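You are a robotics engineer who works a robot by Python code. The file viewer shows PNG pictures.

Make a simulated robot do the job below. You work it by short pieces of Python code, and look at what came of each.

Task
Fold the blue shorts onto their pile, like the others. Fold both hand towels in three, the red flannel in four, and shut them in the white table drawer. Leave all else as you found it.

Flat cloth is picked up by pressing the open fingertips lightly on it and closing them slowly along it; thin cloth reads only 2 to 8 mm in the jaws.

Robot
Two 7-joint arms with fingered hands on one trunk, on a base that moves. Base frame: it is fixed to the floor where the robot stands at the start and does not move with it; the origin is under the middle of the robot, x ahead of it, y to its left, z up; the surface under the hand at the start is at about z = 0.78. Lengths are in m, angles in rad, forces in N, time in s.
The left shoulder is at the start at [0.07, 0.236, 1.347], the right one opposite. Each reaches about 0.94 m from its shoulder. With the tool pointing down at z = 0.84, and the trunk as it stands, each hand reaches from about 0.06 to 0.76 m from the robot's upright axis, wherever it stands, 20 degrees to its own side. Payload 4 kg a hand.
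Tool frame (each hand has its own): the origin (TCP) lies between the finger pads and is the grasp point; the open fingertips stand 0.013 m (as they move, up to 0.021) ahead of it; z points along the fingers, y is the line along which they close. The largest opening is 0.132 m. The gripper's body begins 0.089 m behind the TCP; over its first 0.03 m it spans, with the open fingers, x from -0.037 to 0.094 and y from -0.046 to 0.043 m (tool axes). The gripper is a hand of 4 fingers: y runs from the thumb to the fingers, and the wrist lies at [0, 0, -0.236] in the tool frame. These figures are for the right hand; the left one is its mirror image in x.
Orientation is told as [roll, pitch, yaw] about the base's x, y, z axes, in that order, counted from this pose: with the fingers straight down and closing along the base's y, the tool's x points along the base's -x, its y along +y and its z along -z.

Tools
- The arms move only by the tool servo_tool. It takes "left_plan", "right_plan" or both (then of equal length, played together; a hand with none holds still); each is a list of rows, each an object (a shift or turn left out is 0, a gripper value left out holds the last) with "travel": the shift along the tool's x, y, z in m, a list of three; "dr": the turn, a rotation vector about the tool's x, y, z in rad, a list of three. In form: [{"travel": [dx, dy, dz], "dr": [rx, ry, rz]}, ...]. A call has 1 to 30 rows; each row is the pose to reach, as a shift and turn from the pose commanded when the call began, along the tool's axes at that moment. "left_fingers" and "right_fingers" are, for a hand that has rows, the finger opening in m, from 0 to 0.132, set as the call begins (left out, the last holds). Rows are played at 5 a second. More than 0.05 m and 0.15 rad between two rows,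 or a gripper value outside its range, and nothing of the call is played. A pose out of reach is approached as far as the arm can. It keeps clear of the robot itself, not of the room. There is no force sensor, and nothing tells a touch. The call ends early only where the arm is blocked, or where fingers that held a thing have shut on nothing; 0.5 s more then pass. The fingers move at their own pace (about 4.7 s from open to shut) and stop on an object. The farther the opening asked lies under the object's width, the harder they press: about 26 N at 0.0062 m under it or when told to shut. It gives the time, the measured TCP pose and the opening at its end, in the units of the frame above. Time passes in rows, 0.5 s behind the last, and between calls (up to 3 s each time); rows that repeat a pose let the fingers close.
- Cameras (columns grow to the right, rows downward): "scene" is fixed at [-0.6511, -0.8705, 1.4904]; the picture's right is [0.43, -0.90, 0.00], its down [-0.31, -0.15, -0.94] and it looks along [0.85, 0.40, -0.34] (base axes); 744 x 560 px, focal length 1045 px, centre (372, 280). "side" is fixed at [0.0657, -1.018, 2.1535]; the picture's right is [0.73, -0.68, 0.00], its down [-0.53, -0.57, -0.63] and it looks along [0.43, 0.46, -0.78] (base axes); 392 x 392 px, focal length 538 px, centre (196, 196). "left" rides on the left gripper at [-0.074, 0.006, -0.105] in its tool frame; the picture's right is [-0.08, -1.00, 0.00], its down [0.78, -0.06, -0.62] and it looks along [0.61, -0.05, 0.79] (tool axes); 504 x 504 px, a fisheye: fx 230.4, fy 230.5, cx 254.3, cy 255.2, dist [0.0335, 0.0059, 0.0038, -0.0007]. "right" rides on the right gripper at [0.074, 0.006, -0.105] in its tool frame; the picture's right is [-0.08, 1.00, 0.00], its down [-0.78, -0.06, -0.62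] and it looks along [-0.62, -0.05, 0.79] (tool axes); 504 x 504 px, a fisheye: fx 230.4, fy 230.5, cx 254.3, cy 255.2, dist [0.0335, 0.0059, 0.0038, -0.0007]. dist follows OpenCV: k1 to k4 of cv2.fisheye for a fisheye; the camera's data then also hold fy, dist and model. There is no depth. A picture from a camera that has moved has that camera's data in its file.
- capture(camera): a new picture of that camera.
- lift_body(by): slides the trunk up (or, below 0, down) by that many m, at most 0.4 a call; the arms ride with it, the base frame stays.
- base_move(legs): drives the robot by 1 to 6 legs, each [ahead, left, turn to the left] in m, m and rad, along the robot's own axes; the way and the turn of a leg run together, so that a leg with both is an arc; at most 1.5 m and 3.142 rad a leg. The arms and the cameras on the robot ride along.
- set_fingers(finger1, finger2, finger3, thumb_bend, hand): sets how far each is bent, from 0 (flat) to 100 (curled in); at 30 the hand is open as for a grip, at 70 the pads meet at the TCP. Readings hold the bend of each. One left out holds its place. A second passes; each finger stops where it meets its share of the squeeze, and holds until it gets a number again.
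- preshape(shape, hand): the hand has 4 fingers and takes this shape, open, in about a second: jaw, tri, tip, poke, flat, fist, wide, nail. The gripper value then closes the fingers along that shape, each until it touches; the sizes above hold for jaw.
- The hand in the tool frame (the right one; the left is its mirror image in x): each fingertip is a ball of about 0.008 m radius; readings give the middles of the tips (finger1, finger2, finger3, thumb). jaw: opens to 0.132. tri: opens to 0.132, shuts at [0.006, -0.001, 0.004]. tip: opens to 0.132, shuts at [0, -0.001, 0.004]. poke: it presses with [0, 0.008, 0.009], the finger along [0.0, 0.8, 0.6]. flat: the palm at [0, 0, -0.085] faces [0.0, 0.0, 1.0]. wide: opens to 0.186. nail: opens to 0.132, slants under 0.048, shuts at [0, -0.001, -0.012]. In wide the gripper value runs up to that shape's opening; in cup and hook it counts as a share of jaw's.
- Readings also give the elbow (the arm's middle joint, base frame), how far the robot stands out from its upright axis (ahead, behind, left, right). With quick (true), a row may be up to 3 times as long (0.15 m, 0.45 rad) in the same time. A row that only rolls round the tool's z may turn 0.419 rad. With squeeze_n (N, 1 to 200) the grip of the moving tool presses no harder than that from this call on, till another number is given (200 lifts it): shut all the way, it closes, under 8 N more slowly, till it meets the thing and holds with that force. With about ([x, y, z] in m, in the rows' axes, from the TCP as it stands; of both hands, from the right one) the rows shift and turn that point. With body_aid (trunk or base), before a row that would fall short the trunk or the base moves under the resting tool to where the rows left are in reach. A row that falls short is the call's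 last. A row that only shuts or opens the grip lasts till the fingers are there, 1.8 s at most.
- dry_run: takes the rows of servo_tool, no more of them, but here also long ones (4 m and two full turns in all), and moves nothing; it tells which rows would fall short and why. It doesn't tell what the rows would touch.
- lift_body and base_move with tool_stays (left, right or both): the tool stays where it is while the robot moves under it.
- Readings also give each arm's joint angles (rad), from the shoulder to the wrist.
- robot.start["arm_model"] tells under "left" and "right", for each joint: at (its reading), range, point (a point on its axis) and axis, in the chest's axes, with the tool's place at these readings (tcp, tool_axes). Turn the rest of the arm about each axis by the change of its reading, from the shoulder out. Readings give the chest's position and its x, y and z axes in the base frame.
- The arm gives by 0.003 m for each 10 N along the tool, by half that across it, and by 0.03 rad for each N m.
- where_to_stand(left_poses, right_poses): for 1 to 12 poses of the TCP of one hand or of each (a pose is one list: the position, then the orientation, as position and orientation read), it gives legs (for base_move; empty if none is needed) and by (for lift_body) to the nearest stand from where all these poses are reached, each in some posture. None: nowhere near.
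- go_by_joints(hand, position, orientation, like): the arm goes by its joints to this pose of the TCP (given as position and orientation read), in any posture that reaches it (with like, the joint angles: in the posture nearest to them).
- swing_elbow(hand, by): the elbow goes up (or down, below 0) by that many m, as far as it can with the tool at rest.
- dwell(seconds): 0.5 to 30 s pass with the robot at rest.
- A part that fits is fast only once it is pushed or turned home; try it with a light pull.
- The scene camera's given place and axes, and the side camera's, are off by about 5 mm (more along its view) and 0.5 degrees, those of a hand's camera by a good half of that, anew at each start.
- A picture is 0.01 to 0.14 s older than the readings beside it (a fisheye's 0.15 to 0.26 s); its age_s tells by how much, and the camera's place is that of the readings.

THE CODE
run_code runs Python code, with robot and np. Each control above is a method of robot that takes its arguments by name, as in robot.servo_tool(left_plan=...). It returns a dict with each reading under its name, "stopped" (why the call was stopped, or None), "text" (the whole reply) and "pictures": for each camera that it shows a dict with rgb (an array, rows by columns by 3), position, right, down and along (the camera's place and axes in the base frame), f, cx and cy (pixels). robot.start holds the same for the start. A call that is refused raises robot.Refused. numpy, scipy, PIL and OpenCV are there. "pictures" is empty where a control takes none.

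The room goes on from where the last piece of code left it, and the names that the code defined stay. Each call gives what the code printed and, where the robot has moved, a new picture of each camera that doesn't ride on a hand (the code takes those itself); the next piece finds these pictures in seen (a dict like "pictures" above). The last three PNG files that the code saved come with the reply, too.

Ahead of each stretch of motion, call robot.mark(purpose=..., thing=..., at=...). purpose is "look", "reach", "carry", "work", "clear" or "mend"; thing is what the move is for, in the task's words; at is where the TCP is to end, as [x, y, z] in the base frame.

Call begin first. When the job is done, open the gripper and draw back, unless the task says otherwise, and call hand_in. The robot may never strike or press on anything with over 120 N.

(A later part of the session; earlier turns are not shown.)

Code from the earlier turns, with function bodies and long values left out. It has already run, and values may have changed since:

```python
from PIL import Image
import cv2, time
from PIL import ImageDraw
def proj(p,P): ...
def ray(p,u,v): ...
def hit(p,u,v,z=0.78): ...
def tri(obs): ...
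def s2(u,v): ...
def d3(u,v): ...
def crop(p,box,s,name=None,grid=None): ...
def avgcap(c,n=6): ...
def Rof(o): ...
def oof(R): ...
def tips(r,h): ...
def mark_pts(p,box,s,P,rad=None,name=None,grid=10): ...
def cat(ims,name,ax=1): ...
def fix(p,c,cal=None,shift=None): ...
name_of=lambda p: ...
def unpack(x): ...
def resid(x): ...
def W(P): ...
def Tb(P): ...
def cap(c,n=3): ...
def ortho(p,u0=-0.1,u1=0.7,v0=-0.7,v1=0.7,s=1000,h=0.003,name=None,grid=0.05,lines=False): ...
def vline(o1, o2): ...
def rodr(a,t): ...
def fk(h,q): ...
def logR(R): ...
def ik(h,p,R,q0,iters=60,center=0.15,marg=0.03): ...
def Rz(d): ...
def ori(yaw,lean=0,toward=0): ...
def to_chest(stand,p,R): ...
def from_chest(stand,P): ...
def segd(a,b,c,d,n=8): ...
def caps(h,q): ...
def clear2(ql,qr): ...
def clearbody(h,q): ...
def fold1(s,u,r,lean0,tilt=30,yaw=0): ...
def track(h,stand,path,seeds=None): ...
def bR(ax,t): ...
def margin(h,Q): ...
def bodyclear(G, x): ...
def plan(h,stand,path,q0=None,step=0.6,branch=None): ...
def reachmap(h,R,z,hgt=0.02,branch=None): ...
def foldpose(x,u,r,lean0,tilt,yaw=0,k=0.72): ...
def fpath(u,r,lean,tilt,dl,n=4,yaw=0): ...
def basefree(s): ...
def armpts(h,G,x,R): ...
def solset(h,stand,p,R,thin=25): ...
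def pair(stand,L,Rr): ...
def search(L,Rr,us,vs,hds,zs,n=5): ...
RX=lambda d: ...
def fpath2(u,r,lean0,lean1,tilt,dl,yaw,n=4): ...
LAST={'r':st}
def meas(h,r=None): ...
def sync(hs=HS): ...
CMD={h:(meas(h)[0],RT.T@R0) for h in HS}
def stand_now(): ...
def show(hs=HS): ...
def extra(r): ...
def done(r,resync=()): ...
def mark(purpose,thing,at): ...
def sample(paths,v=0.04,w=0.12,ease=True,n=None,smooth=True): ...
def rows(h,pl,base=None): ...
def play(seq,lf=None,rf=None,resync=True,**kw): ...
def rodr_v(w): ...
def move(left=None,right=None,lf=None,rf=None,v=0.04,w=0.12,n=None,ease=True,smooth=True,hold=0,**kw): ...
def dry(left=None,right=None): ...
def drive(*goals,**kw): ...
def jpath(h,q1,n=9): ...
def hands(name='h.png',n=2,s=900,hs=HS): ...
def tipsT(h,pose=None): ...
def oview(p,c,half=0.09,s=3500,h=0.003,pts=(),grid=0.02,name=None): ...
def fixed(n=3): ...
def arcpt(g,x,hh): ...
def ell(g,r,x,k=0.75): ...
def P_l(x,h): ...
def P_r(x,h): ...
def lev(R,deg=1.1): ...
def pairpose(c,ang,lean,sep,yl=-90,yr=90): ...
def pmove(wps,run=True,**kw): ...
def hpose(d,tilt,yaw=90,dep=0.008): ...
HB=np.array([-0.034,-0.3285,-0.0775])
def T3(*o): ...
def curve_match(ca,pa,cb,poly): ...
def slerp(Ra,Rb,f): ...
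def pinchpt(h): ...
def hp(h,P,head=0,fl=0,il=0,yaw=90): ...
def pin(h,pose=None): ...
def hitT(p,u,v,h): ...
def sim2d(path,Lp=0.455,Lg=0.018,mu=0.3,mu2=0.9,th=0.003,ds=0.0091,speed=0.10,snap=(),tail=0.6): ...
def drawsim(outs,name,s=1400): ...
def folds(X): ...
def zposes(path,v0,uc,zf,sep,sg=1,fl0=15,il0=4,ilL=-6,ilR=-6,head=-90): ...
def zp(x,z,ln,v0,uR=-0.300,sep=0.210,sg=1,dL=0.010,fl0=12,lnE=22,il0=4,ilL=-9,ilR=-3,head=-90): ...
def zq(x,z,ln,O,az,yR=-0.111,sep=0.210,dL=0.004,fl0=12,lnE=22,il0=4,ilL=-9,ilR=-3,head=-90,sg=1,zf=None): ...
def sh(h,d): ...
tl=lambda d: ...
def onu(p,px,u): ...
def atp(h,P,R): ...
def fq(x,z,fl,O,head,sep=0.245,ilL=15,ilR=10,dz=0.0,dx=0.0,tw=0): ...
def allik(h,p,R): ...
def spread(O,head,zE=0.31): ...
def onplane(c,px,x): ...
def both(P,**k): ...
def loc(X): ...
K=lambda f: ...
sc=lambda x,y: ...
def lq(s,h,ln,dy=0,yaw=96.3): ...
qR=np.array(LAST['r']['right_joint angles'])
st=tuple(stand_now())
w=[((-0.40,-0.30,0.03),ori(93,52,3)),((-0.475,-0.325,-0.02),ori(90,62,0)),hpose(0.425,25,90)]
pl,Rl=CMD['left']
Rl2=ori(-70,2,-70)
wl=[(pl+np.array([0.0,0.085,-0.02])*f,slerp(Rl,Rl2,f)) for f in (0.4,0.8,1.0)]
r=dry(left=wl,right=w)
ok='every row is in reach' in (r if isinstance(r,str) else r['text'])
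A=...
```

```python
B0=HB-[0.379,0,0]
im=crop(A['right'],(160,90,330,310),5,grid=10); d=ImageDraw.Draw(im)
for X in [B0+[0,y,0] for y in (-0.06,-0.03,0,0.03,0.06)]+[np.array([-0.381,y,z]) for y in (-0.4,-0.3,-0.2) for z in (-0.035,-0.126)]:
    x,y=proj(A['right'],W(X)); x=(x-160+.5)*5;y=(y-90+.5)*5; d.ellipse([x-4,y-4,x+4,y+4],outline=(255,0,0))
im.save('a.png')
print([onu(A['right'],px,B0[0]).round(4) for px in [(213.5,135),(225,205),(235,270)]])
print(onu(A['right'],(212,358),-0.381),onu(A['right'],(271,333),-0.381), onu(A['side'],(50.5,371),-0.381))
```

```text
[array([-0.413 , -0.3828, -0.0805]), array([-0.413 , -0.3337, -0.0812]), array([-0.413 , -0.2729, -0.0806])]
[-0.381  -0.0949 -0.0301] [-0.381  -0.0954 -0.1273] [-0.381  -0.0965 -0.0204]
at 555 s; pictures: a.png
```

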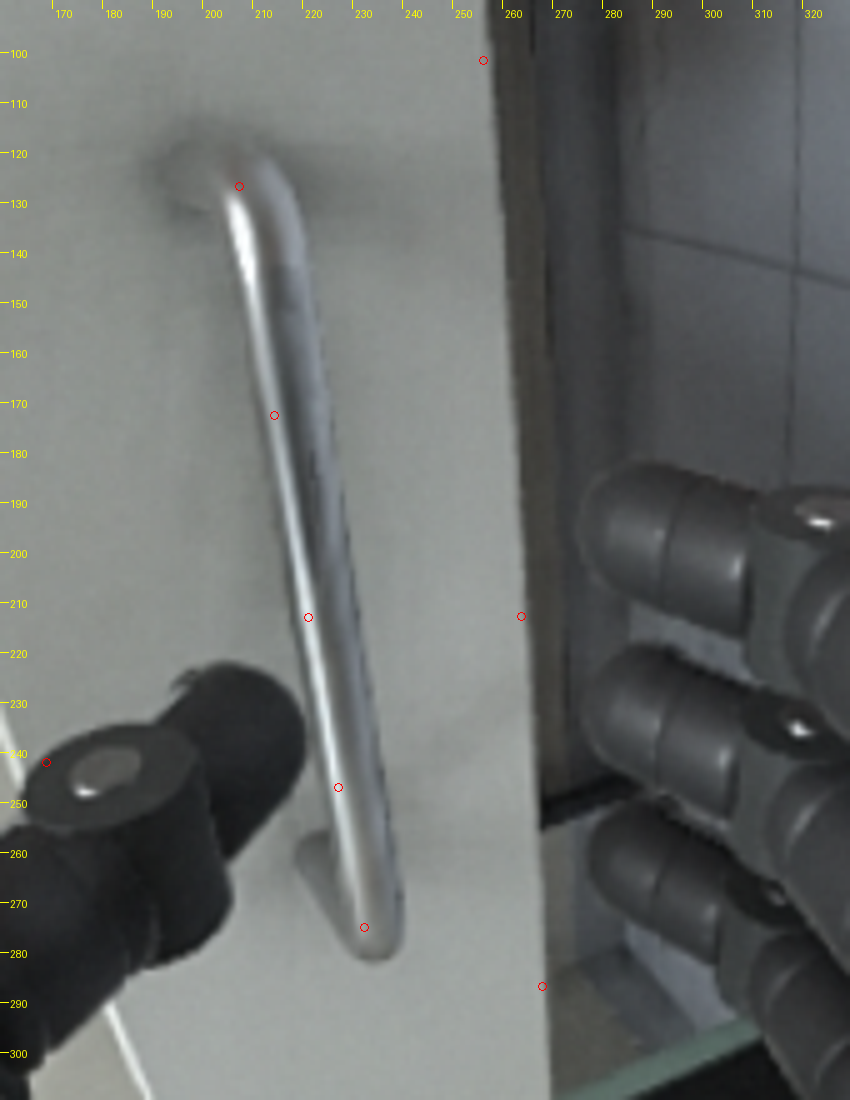

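```python
def hq(d,tilt,dep=-0.005):
    p,R=hpose(d,tilt,90,dep); return p+[0,0,-0.002],R
mark('reach','white table drawer',hq(0.379,25)[0])
move(right=[hq(0.379,25)],v=0.01)
move(right=[CMD['right']],rf=0.003,n=1,hold=4,squeeze_n=200)
show(['right']); t=np.array(LAST['r']['right_fingertips']); print(t,LAST['r']['right_bend'])
A={c:cap(c,2) for c in ['right']}
crop(A['right'],(160,110,340,330),5,'a.png',grid=10)
```

```text
NOTE: right joints allow a turn about the tool's z of: [6.283, -1.222]
NOTE: right joints allow a turn about the tool's z of: [6.283, -1.222]
right p [-0.4171 -0.3283 -0.0775] err [ 0.0002  0.     -0.0001] aerr 0.001 w 0.0086 q [ 0.44  0.82 -1.71  0.7   0.41  1.15 -2.31] elb [-0.6  -0.16  0.34]
stand [ -0.2     0.129 -75.228   1.355] t 559.1
[[ 0.0227  0.0102  0.0047]
 [-0.0003  0.0107  0.005 ]
 [-0.0232  0.0112  0.0048]
 [-0.0005 -0.0107  0.0024]] [69.0, 69.0, 69.0, 68.0]
at 559 s; pictures: scene, side, a.png
```

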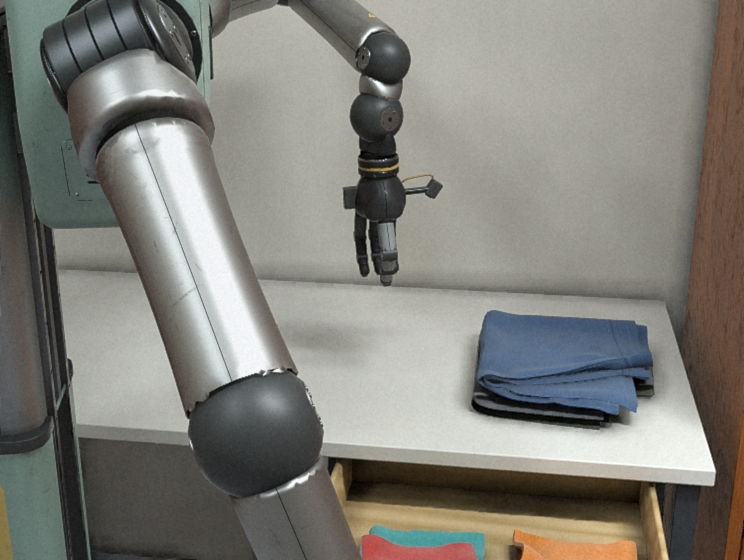

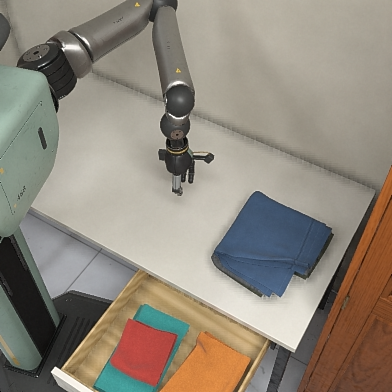

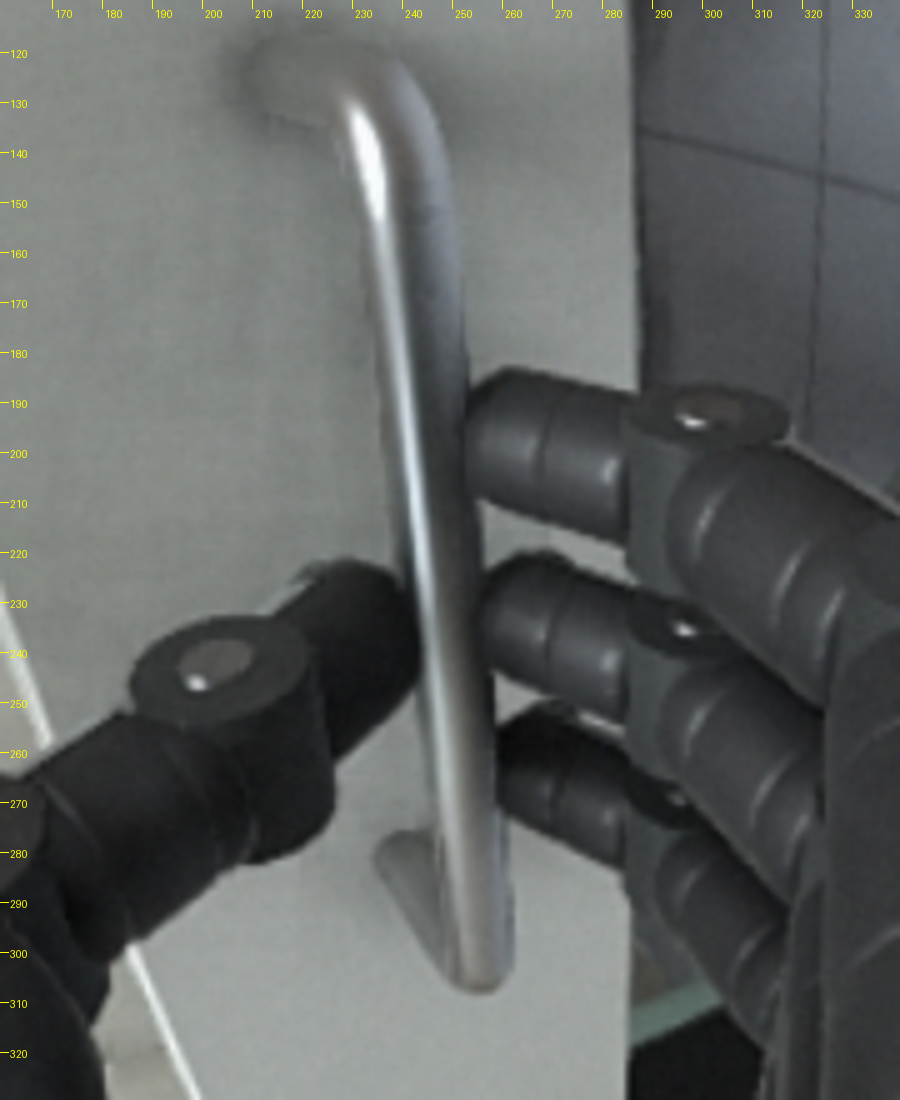

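```python
mark('work','white table drawer',hq(0,20)[0])
move(right=[hq(0.205,23)],v=0.016,resync=False); show(['right']); print(np.array(LAST['r']['right_fingertips']))
A={c:cap(c,2) for c in ['scene','side','right']}
cat([crop(A['side'],(80,240,290,392),4,grid=20),crop(A['right'],(160,110,340,330),3,grid=10),crop(A['scene'],(320,430,500,560),3)],'a.png')
```

```text
NOTE: right joints allow a turn about the tool's z of: [6.283, -1.396] | stopped in row 6 (right hand): the held thing left the tool; the commanded pose is now the measured one
STOPPED: stopped in row 6 (right hand): the held thing left the tool; the commanded pose is now the measured one
left p [ 0.187  -0.1481  0.1894] err [-0.0006 -0.0003  0.0003] aerr 0.004 w 0.0312 q [ 1.85  1.13 -2.2   2.33 -1.2  -0.2  -1.92] elb [0.38 0.03 0.61]
right p [-0.3664 -0.3297 -0.0797] err [-0.1228 -0.0012 -0.0022] aerr 0.038 w 0.0019 q [ 0.51  0.81 -1.79  0.84  0.4   1.   -2.3 ] elb [-0.6  -0.18  0.34]
stand [ -0.2     0.129 -75.228   1.355] t 561.1
Traceback (most recent call last):
  File "code248", line 2, in <module>
    move(right=[hq(0.205,23)],v=0.016,resync=False); show(['right']); print(np.array(LAST['r']['right_fingertips']))
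    ~~~~^^^^^^^^^^^^^^^^^^^^^^^^^^^^^^^^^^^^^^^^^^^
  File "code20", line 63, in move
    return play(seq,lf,rf,**kw)
  File "code20", line 54, in play
    show(); sync(list(seq)); raise RuntimeError('fell short / stopped: %s'%r.get('stopped'))
                             ^^^^^^^^^^^^^^^^^^^^^^^^^^^^^^^^^^^^^^^^^^^^^^^^^^^^^^^^^^^^^^^
RuntimeError: fell short / stopped: stopped in row 6 (right hand): the held thing left the tool; the commanded pose is now the measured one
at 561 s; pictures: scene, side
```

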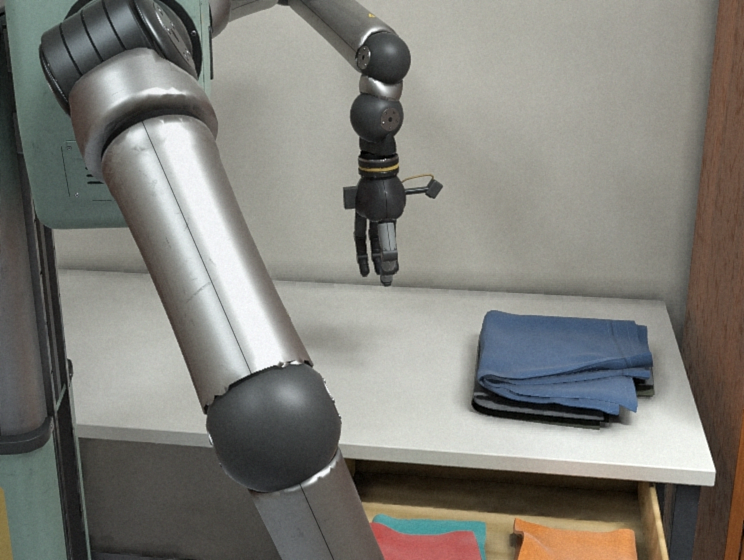

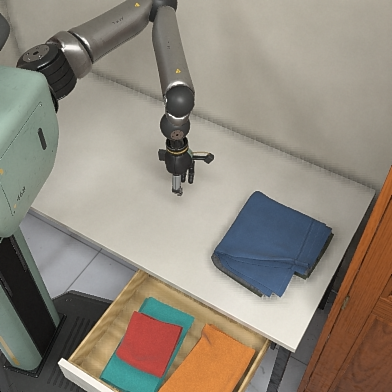

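```python
print(np.array(LAST['r']['right_fingertips']),LAST['r']['right_bend']); print(tipsT('right'))
A={c:cap(c,2) for c in ['scene','side','right']}
cat([crop(A['side'],(40,300,200,392),5,grid=10),crop(A['right'],(130,90,370,370),3,grid=20)],'a.png')
p,R=meas('right'); print(R[:,2],np.degrees(np.arcsin(-R[2,2])))
```

```text
[[ 0.0225  0.0096  0.0041]
 [-0.0001  0.0097  0.0051]
 [-0.0229  0.0094  0.0061]
 [ 0.0004 -0.008   0.0017]] [68.0, 69.0, 69.0, 71.0]
[[-0.3669 -0.3522 -0.0901]
 [-0.3659 -0.3296 -0.0906]
 [-0.3649 -0.3068 -0.0908]
 [-0.3615 -0.3301 -0.0732]]
[ 0.9048 -0.0025 -0.4258] 25.19847337070389
at 561 s; pictures: a.png
```

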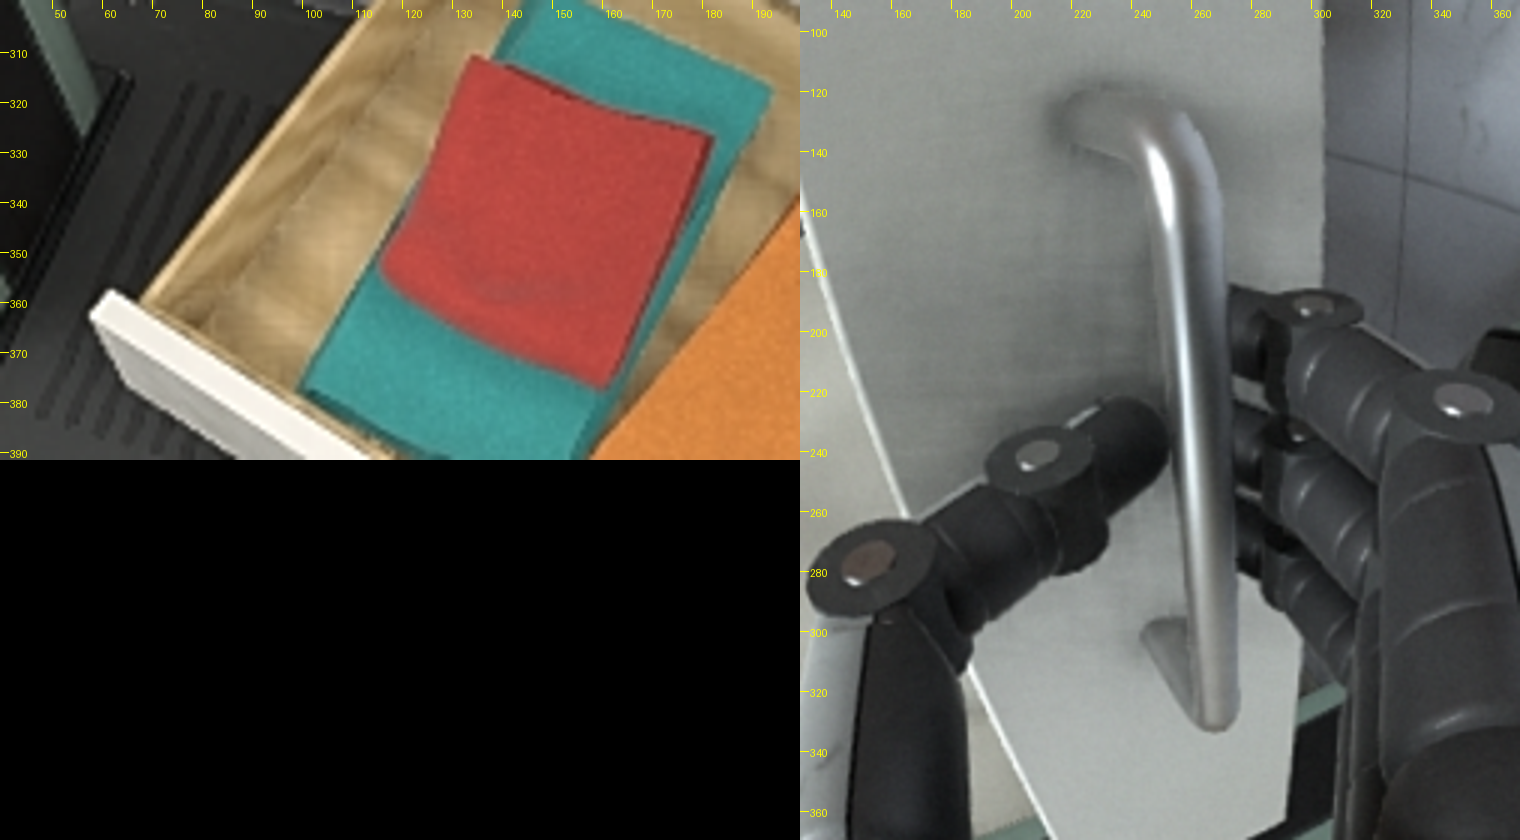

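```python
sync(['right'])
def pq(u,tilt): return np.array([u,-0.3285,-0.082]),ori(90,90-tilt,0)
r=dry(right=[pq(-0.21,19),pq(-0.1,17),pq(0.0,17)]); ok='every row is in reach' in (r if isinstance(r,str) else r['text']); print(ok)
if ok:
    mark('work','white table drawer',pq(-0.014,17)[0])
    sq=sample({'right':[pq(-0.21,19)]},v=0.014)
    r=done(robot.servo_tool(right_plan=rows('right',sq['right']))); 
    if not r.get('stopped'): CMD['right']=sq['right'][-1]
    else: sync(['right'])
    show(['right']); print(np.array(LAST['r']['right_fingertips']),tipsT('right'))
    A={c:cap(c,2) for c in ['scene','side','right']}
    cat([crop(A['side'],(80,240,290,392),4,grid=20),crop(A['right'],(160,110,340,330),3,grid=10),crop(A['scene'],(320,430,500,560),3)],'a.png')
```

```text
NOTE: every row is in reach | right fingertips at the last pose, as now bent (base frame): [[0.584, -0.503, 0.692], [0.578, -0.481, 0.692], [0.572, -0.459, 0.692], [0.579, -0.48, 0.71]]
True
NOTE: right joints allow a turn about the tool's z of: [6.283, -1.396]
right p [-0.2126 -0.3298 -0.0812] err [-0.0026 -0.0013  0.0008] aerr 0.005 w 0.0031 q [ 0.53  0.6  -1.77  0.85  0.39  0.86 -2.3 ] elb [-0.53 -0.19  0.31]
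stand [ -0.2     0.129 -75.228   1.355] t 564.3
[[ 0.0225  0.0096  0.0041]
 [-0.0001  0.0097  0.0051]
 [-0.0229  0.0094  0.0061]
 [-0.0004 -0.0109  0.0031]] [[-0.212  -0.3523 -0.0916]
 [-0.211  -0.3297 -0.092 ]
 [-0.2098 -0.3069 -0.0921]
 [-0.2061 -0.3294 -0.0719]]
at 564 s; pictures: scene, side, a.png
```

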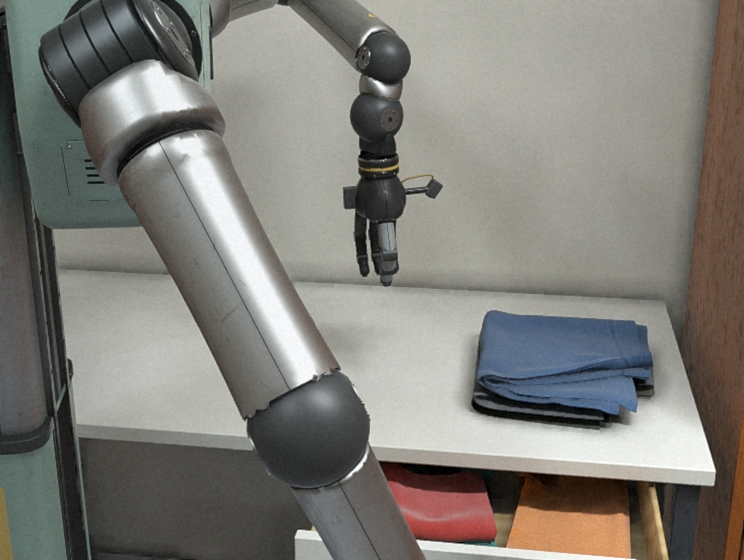

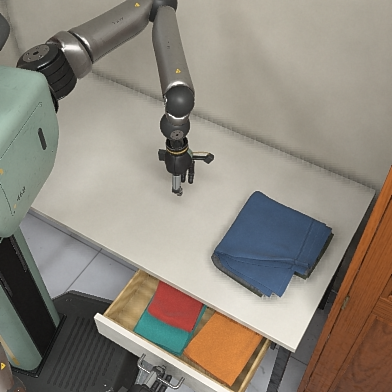

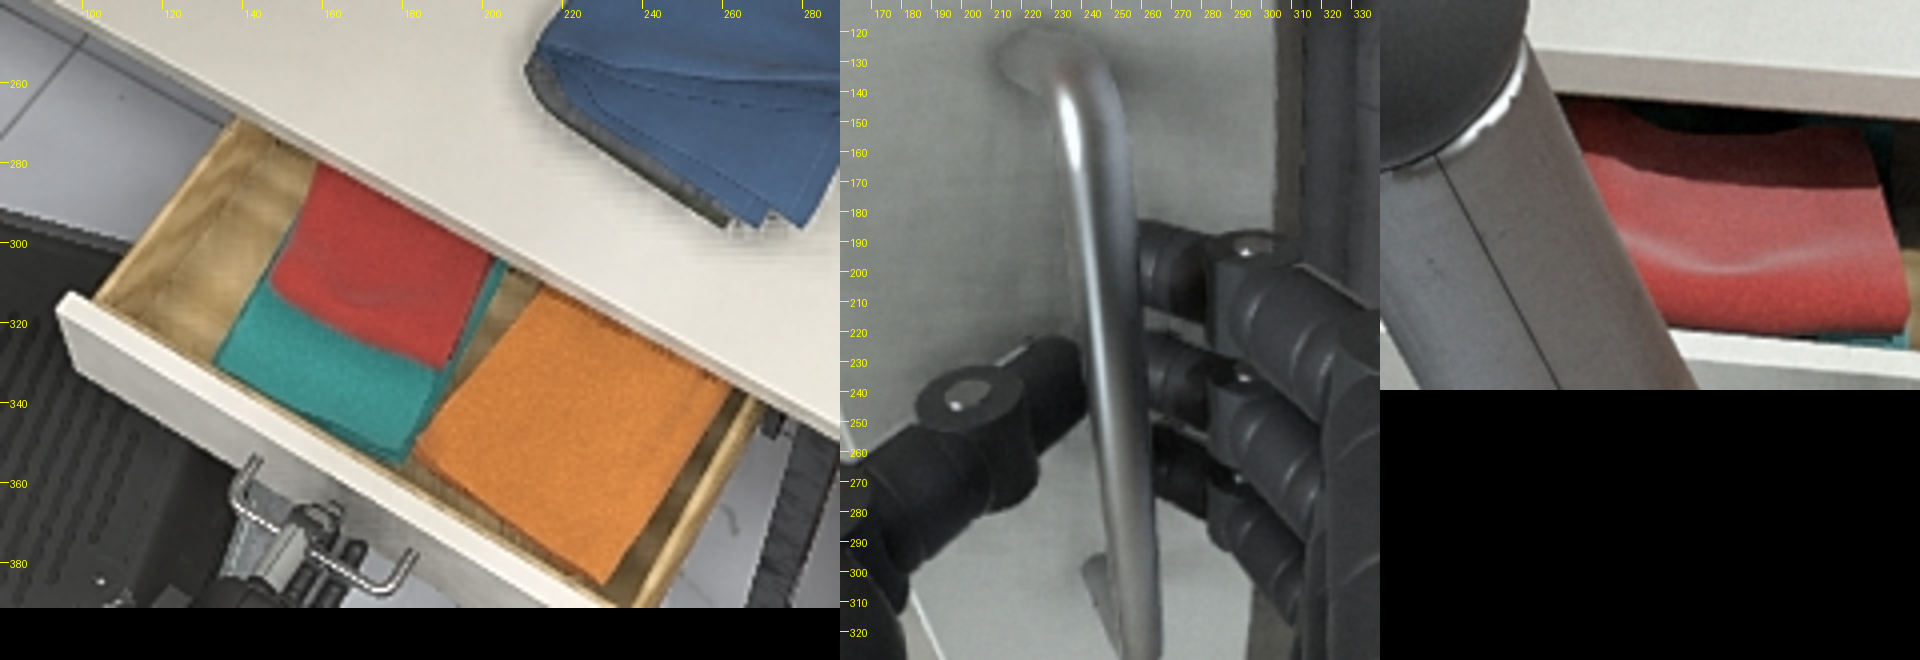

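```python
keep=CMD['right']; s1=sample({'right':[pq(-0.04,17)]},v=0.016)['right']
CMD['right']=s1[-1]; s2=sample({'right':[pq(-0.009,17)]},v=0.005,ease=False)['right']; CMD['right']=keep
r=done(robot.servo_tool(right_plan=rows('right',s1+s2)))
if not r.get('stopped'): CMD['right']=s2[-1]
else: sync(['right'])
show(['right']); print(tipsT('right'))
A={c:cap(c,3) for c in ['scene','side','right']}
cat([crop(A['side'],(110,240,300,392),4,grid=20),crop(A['right'],(60,40,400,420),2,grid=20)],'a.png')
crop(A['scene'],(300,420,744,560),4,'b.png',grid=20)
```

```text
NOTE: right joints allow a turn about the tool's z of: [6.283, -1.047]
right p [-0.0143 -0.3303 -0.0797] err [-0.0053 -0.0018  0.0023] aerr 0.004 w 0.0038 q [ 0.56  0.18 -1.73  0.56  0.3   0.77 -2.29] elb [-0.39 -0.18  0.28]
stand [ -0.201   0.129 -75.228   1.356] t 568.7
[[-0.0132 -0.3529 -0.09  ]
 [-0.0122 -0.3303 -0.0905]
 [-0.0112 -0.3075 -0.0905]
 [-0.01   -0.3299 -0.0703]]
at 569 s; pictures: scene, side, a.png, b.png
```

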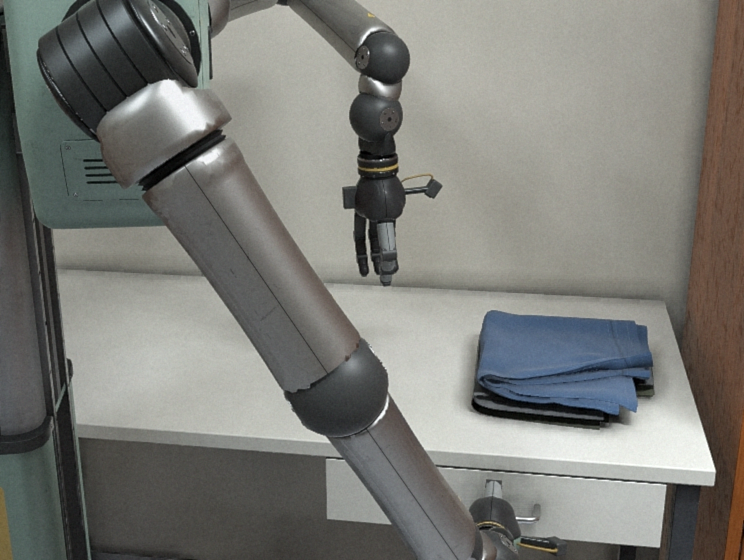

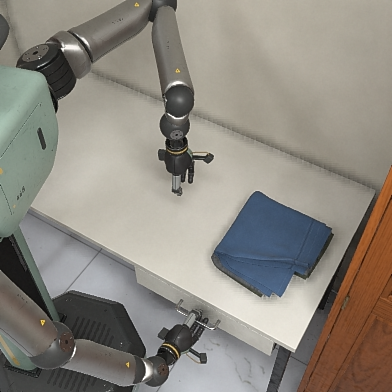

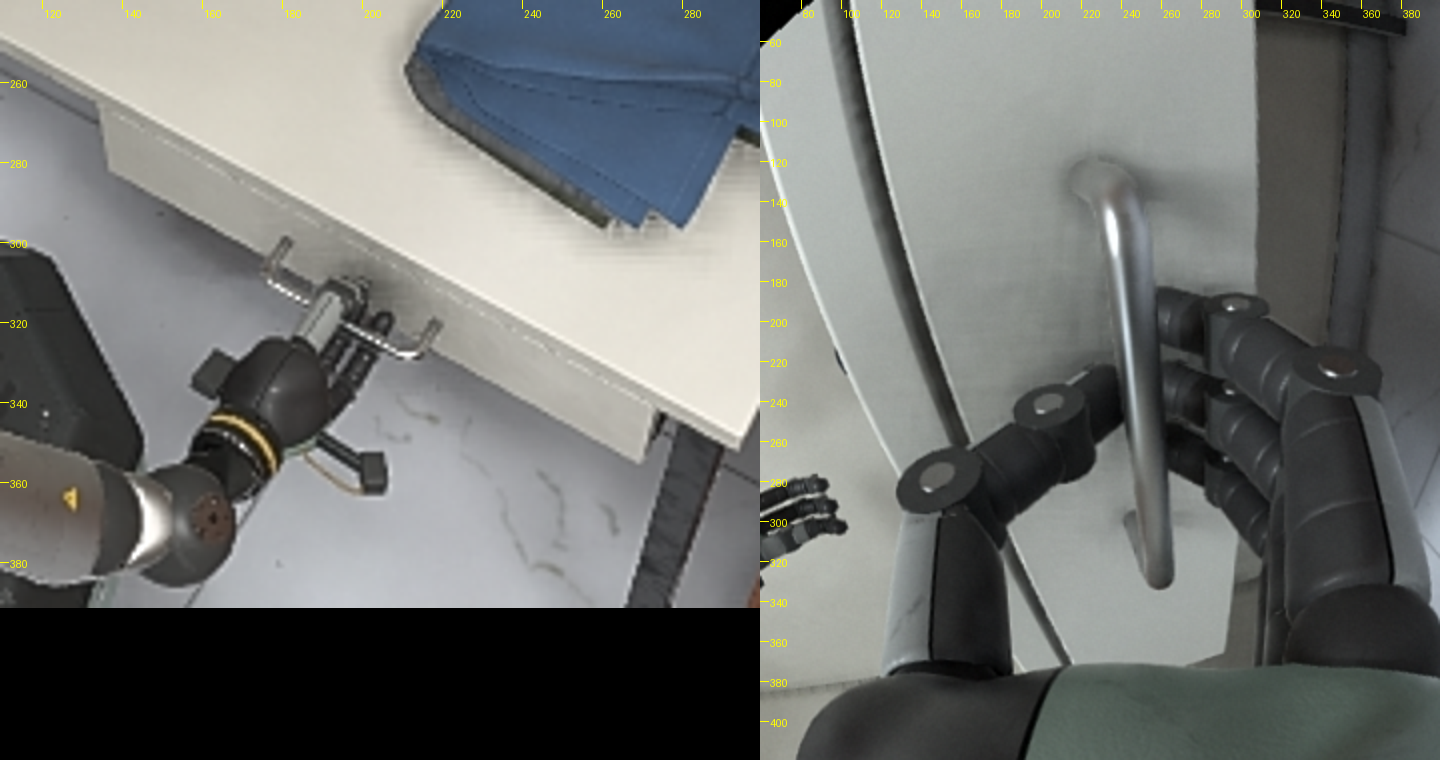

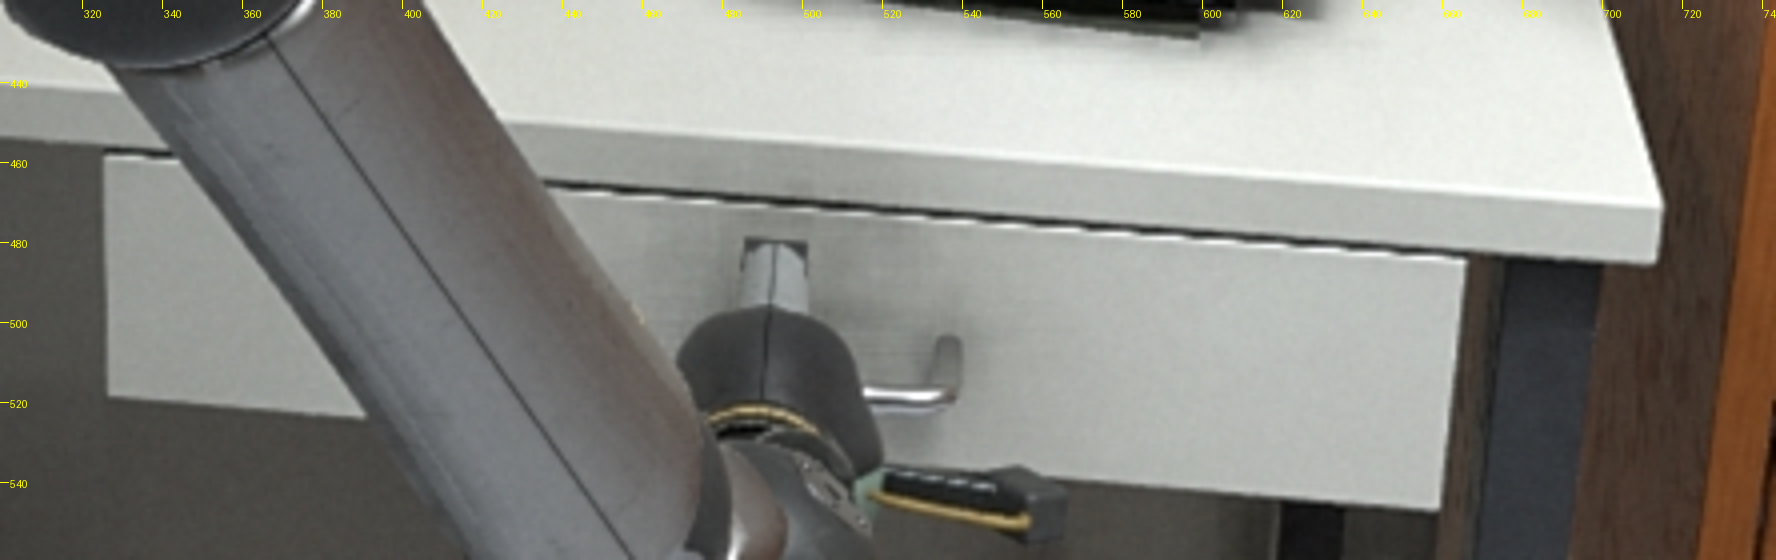

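```python
S0=robot.start['pictures']
def cr(p,box,s): return Image.fromarray(np.array(p['rgb'])).crop(box).resize(((box[2]-box[0])*s,(box[3]-box[1])*s),Image.BICUBIC)
cat([cat([cr(S0['scene'],(630,470,690,556),7),cr(A['scene'],(630,470,690,556),7)],None),cat([cr(S0['side'],(250,325,295,365),11),cr(A['side'],(250,325,295,365),11)],None)],'a.png')
g=lambda p,b:cv2.GaussianBlur(np.array(p['rgb'])[b[1]:b[3],b[0]:b[2]].astype(np.float32).mean(2),(0,0),0.8)
for c,b in [('scene',(620,515,668,556)),('side',(252,340,274,362))]:
    a0,a1=g(S0[c],b),g(A[c],b); M=np.eye(2,3,dtype=np.float32)
    try: print(c,cv2.findTransformECC(a0,a1,M,cv2.MOTION_TRANSLATION)[1][:,2])
    except Exception as e: print(c,'no match')
```

```text
scene [-0.0138  0.0092]
side [-0.0416 -0.0402]
at 569 s; pictures: a.png
```

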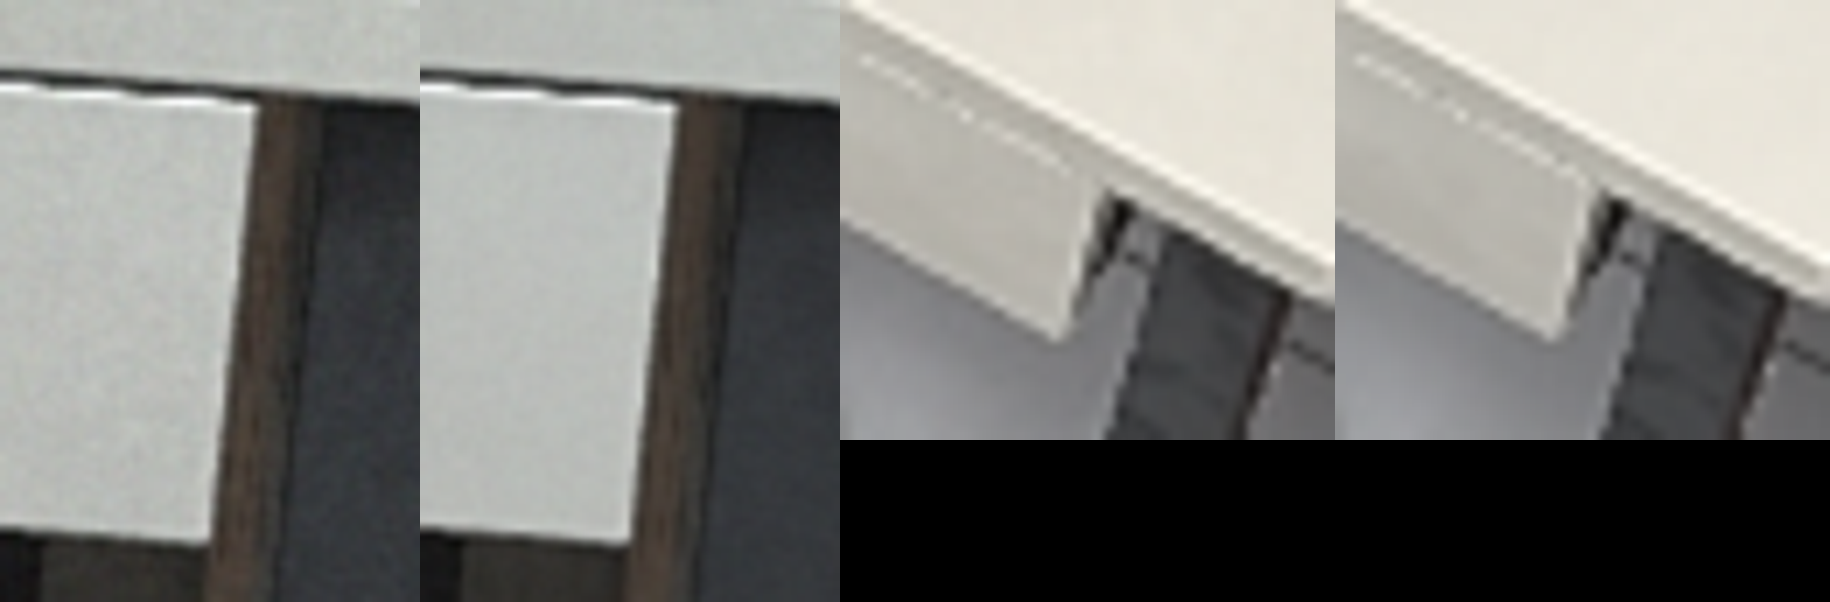

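```python
wr=[pq(-0.075,17),(np.array([-0.18,-0.33,-0.03]),ori(90,62,0))]
r=dry(right=[pq(-0.022,17)]+wr); ok='every row is in reach' in (r if isinstance(r,str) else r['text']); print(ok)
if ok:
    mark('clear','white table drawer',wr[-1][0])
    move(right=[(np.array([-0.022,-0.3295,-0.081]),ori(90,73,0))],rf=0.05,n=2,hold=5,resync=False)
    print(LAST['r']['right_width']); assert LAST['r']['right_width']>0.035
    move(right=wr,rf=0.07,v=0.022); show()
    A={c:cap(c,3) for c in ['scene','side','right','left']}
    for c,b in [('scene',(620,515,668,556)),('side',(252,340,274,362))]:
        a0,a1=g(S0[c],b),g(A[c],b); M=np.eye(2,3,dtype=np.float32)
        print(c,cv2.findTransformECC(a0,a1,M,cv2.MOTION_TRANSLATION)[1][:,2])
    cat([cr(S0['scene'],(0,0,744,560),1),cr(A['scene'],(0,0,744,560),1)],'a.png')
    cat([cr(S0['side'],(0,0,392,392),2),cr(A['side'],(0,0,392,392),2)],'b.png')
```

```text
NOTE: every row is in reach | right fingertips at the last pose, as now bent (base frame): [[0.409, -0.556, 0.742], [0.403, -0.534, 0.742], [0.397, -0.512, 0.742], [0.409, -0.533, 0.761]]
True
NOTE: right joints allow a turn about the tool's z of: [6.283, -1.222]
0.0566
NOTE: right joints allow a turn about the tool's z of: [6.283, -1.047]
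left p [ 0.1883 -0.1479  0.1891] err [ 0.0006 -0.0001  0.    ] aerr 0.004 w 0.0312 q [ 1.85  1.13 -2.2   2.33 -1.2  -0.2  -1.92] elb [0.38 0.03 0.61]
right p [-0.1737 -0.329  -0.0262] err [0.0019 0.0003 0.0011] aerr 0.007 w 0.0703 q [ 0.78  0.76 -1.94  1.34  0.22  0.47 -2.34] elb [-0.57 -0.23  0.37]
stand [ -0.2     0.129 -75.228   1.355] t 573.1
scene [ 0.0205 -0.0101]
side [ 0.0213 -0.0487]
at 573 s; pictures: scene, side, a.png, b.png
```

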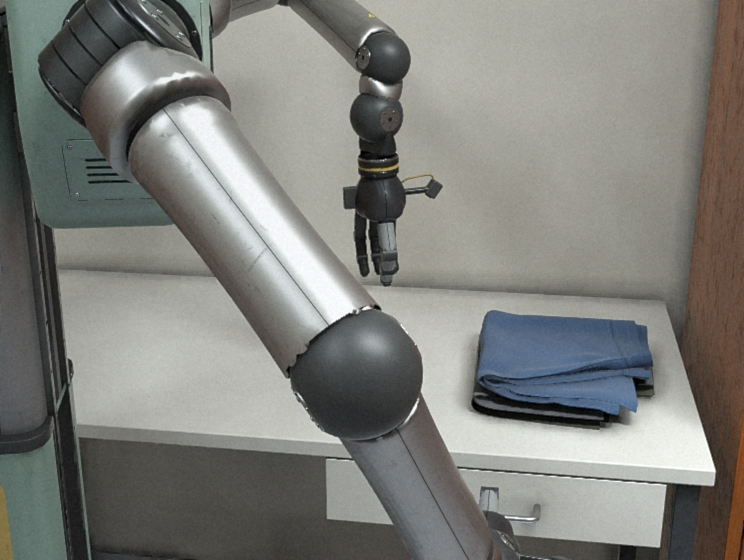

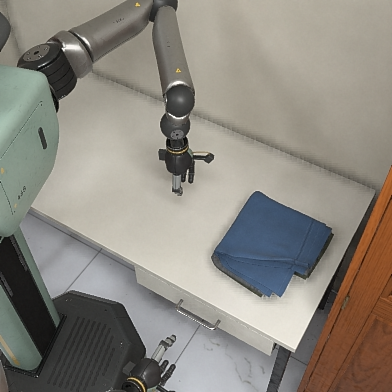

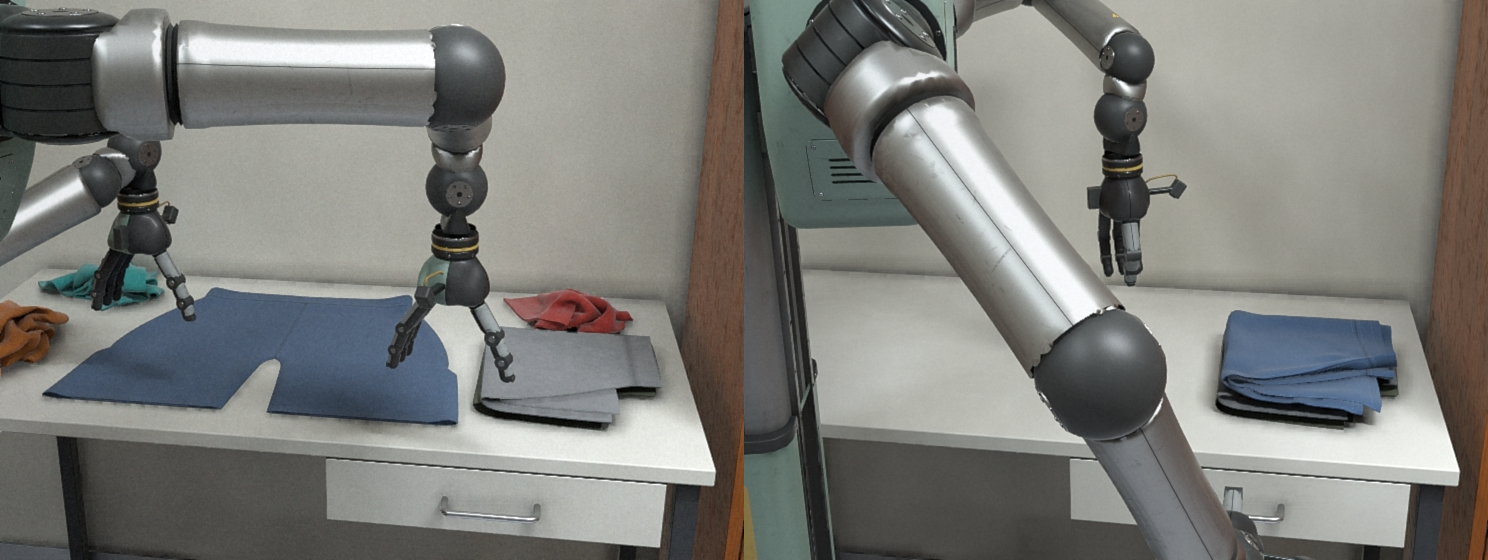

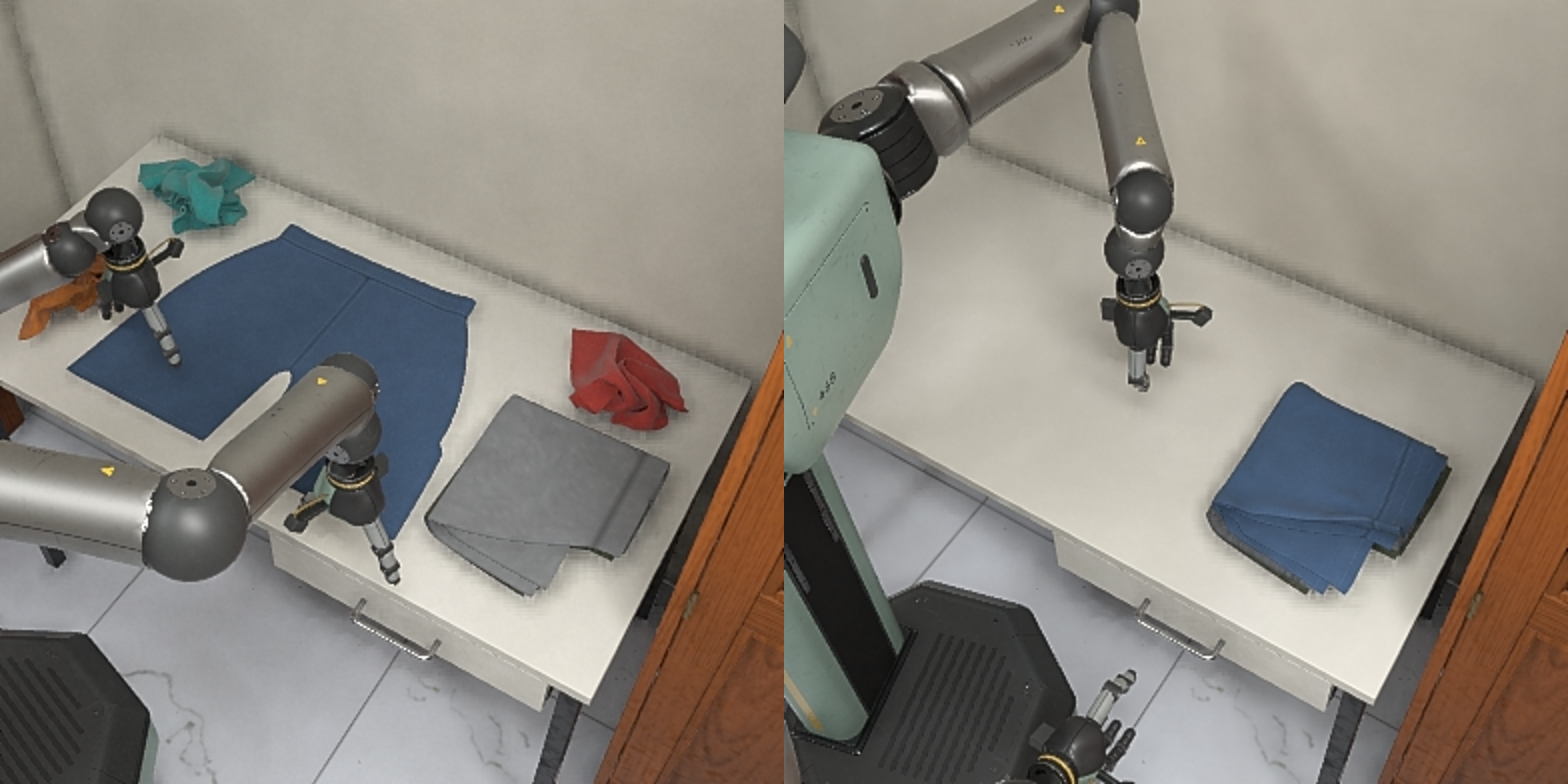

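```python
mark('clear','white table drawer',CMD['right'][0])
move(left=[CMD['left']],right=[CMD['right']],lf=0.11,rf=0.11,n=1,hold=5); show()
```

```text
NOTE: left joints allow a turn about the tool's z of: [1.047, -4.887] | right joints allow a turn about the tool's z of: [6.283, -1.047]
left p [ 0.1877 -0.148   0.1894] err [ 0.     -0.0001  0.0001] aerr 0.003 w 0.109 q [ 1.85  1.13 -2.2   2.33 -1.2  -0.2  -1.92] elb [0.38 0.03 0.61]
right p [-0.1739 -0.3292 -0.0263] err [0.0005 0.     0.0003] aerr 0.006 w 0.1099 q [ 0.78  0.76 -1.94  1.34  0.22  0.47 -2.33] elb [-0.57 -0.23  0.37]
stand [ -0.2     0.129 -75.228   1.355] t 576.7
at 577 s; pictures: scene, side
```

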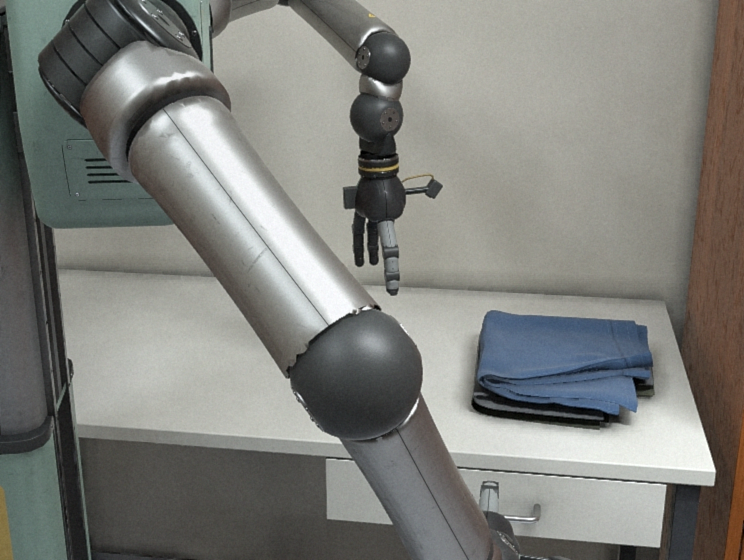

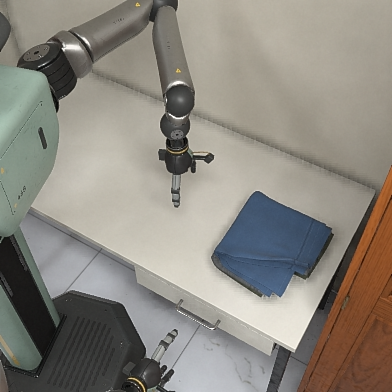

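Request:
hand_in()

```text
Handed in.
```

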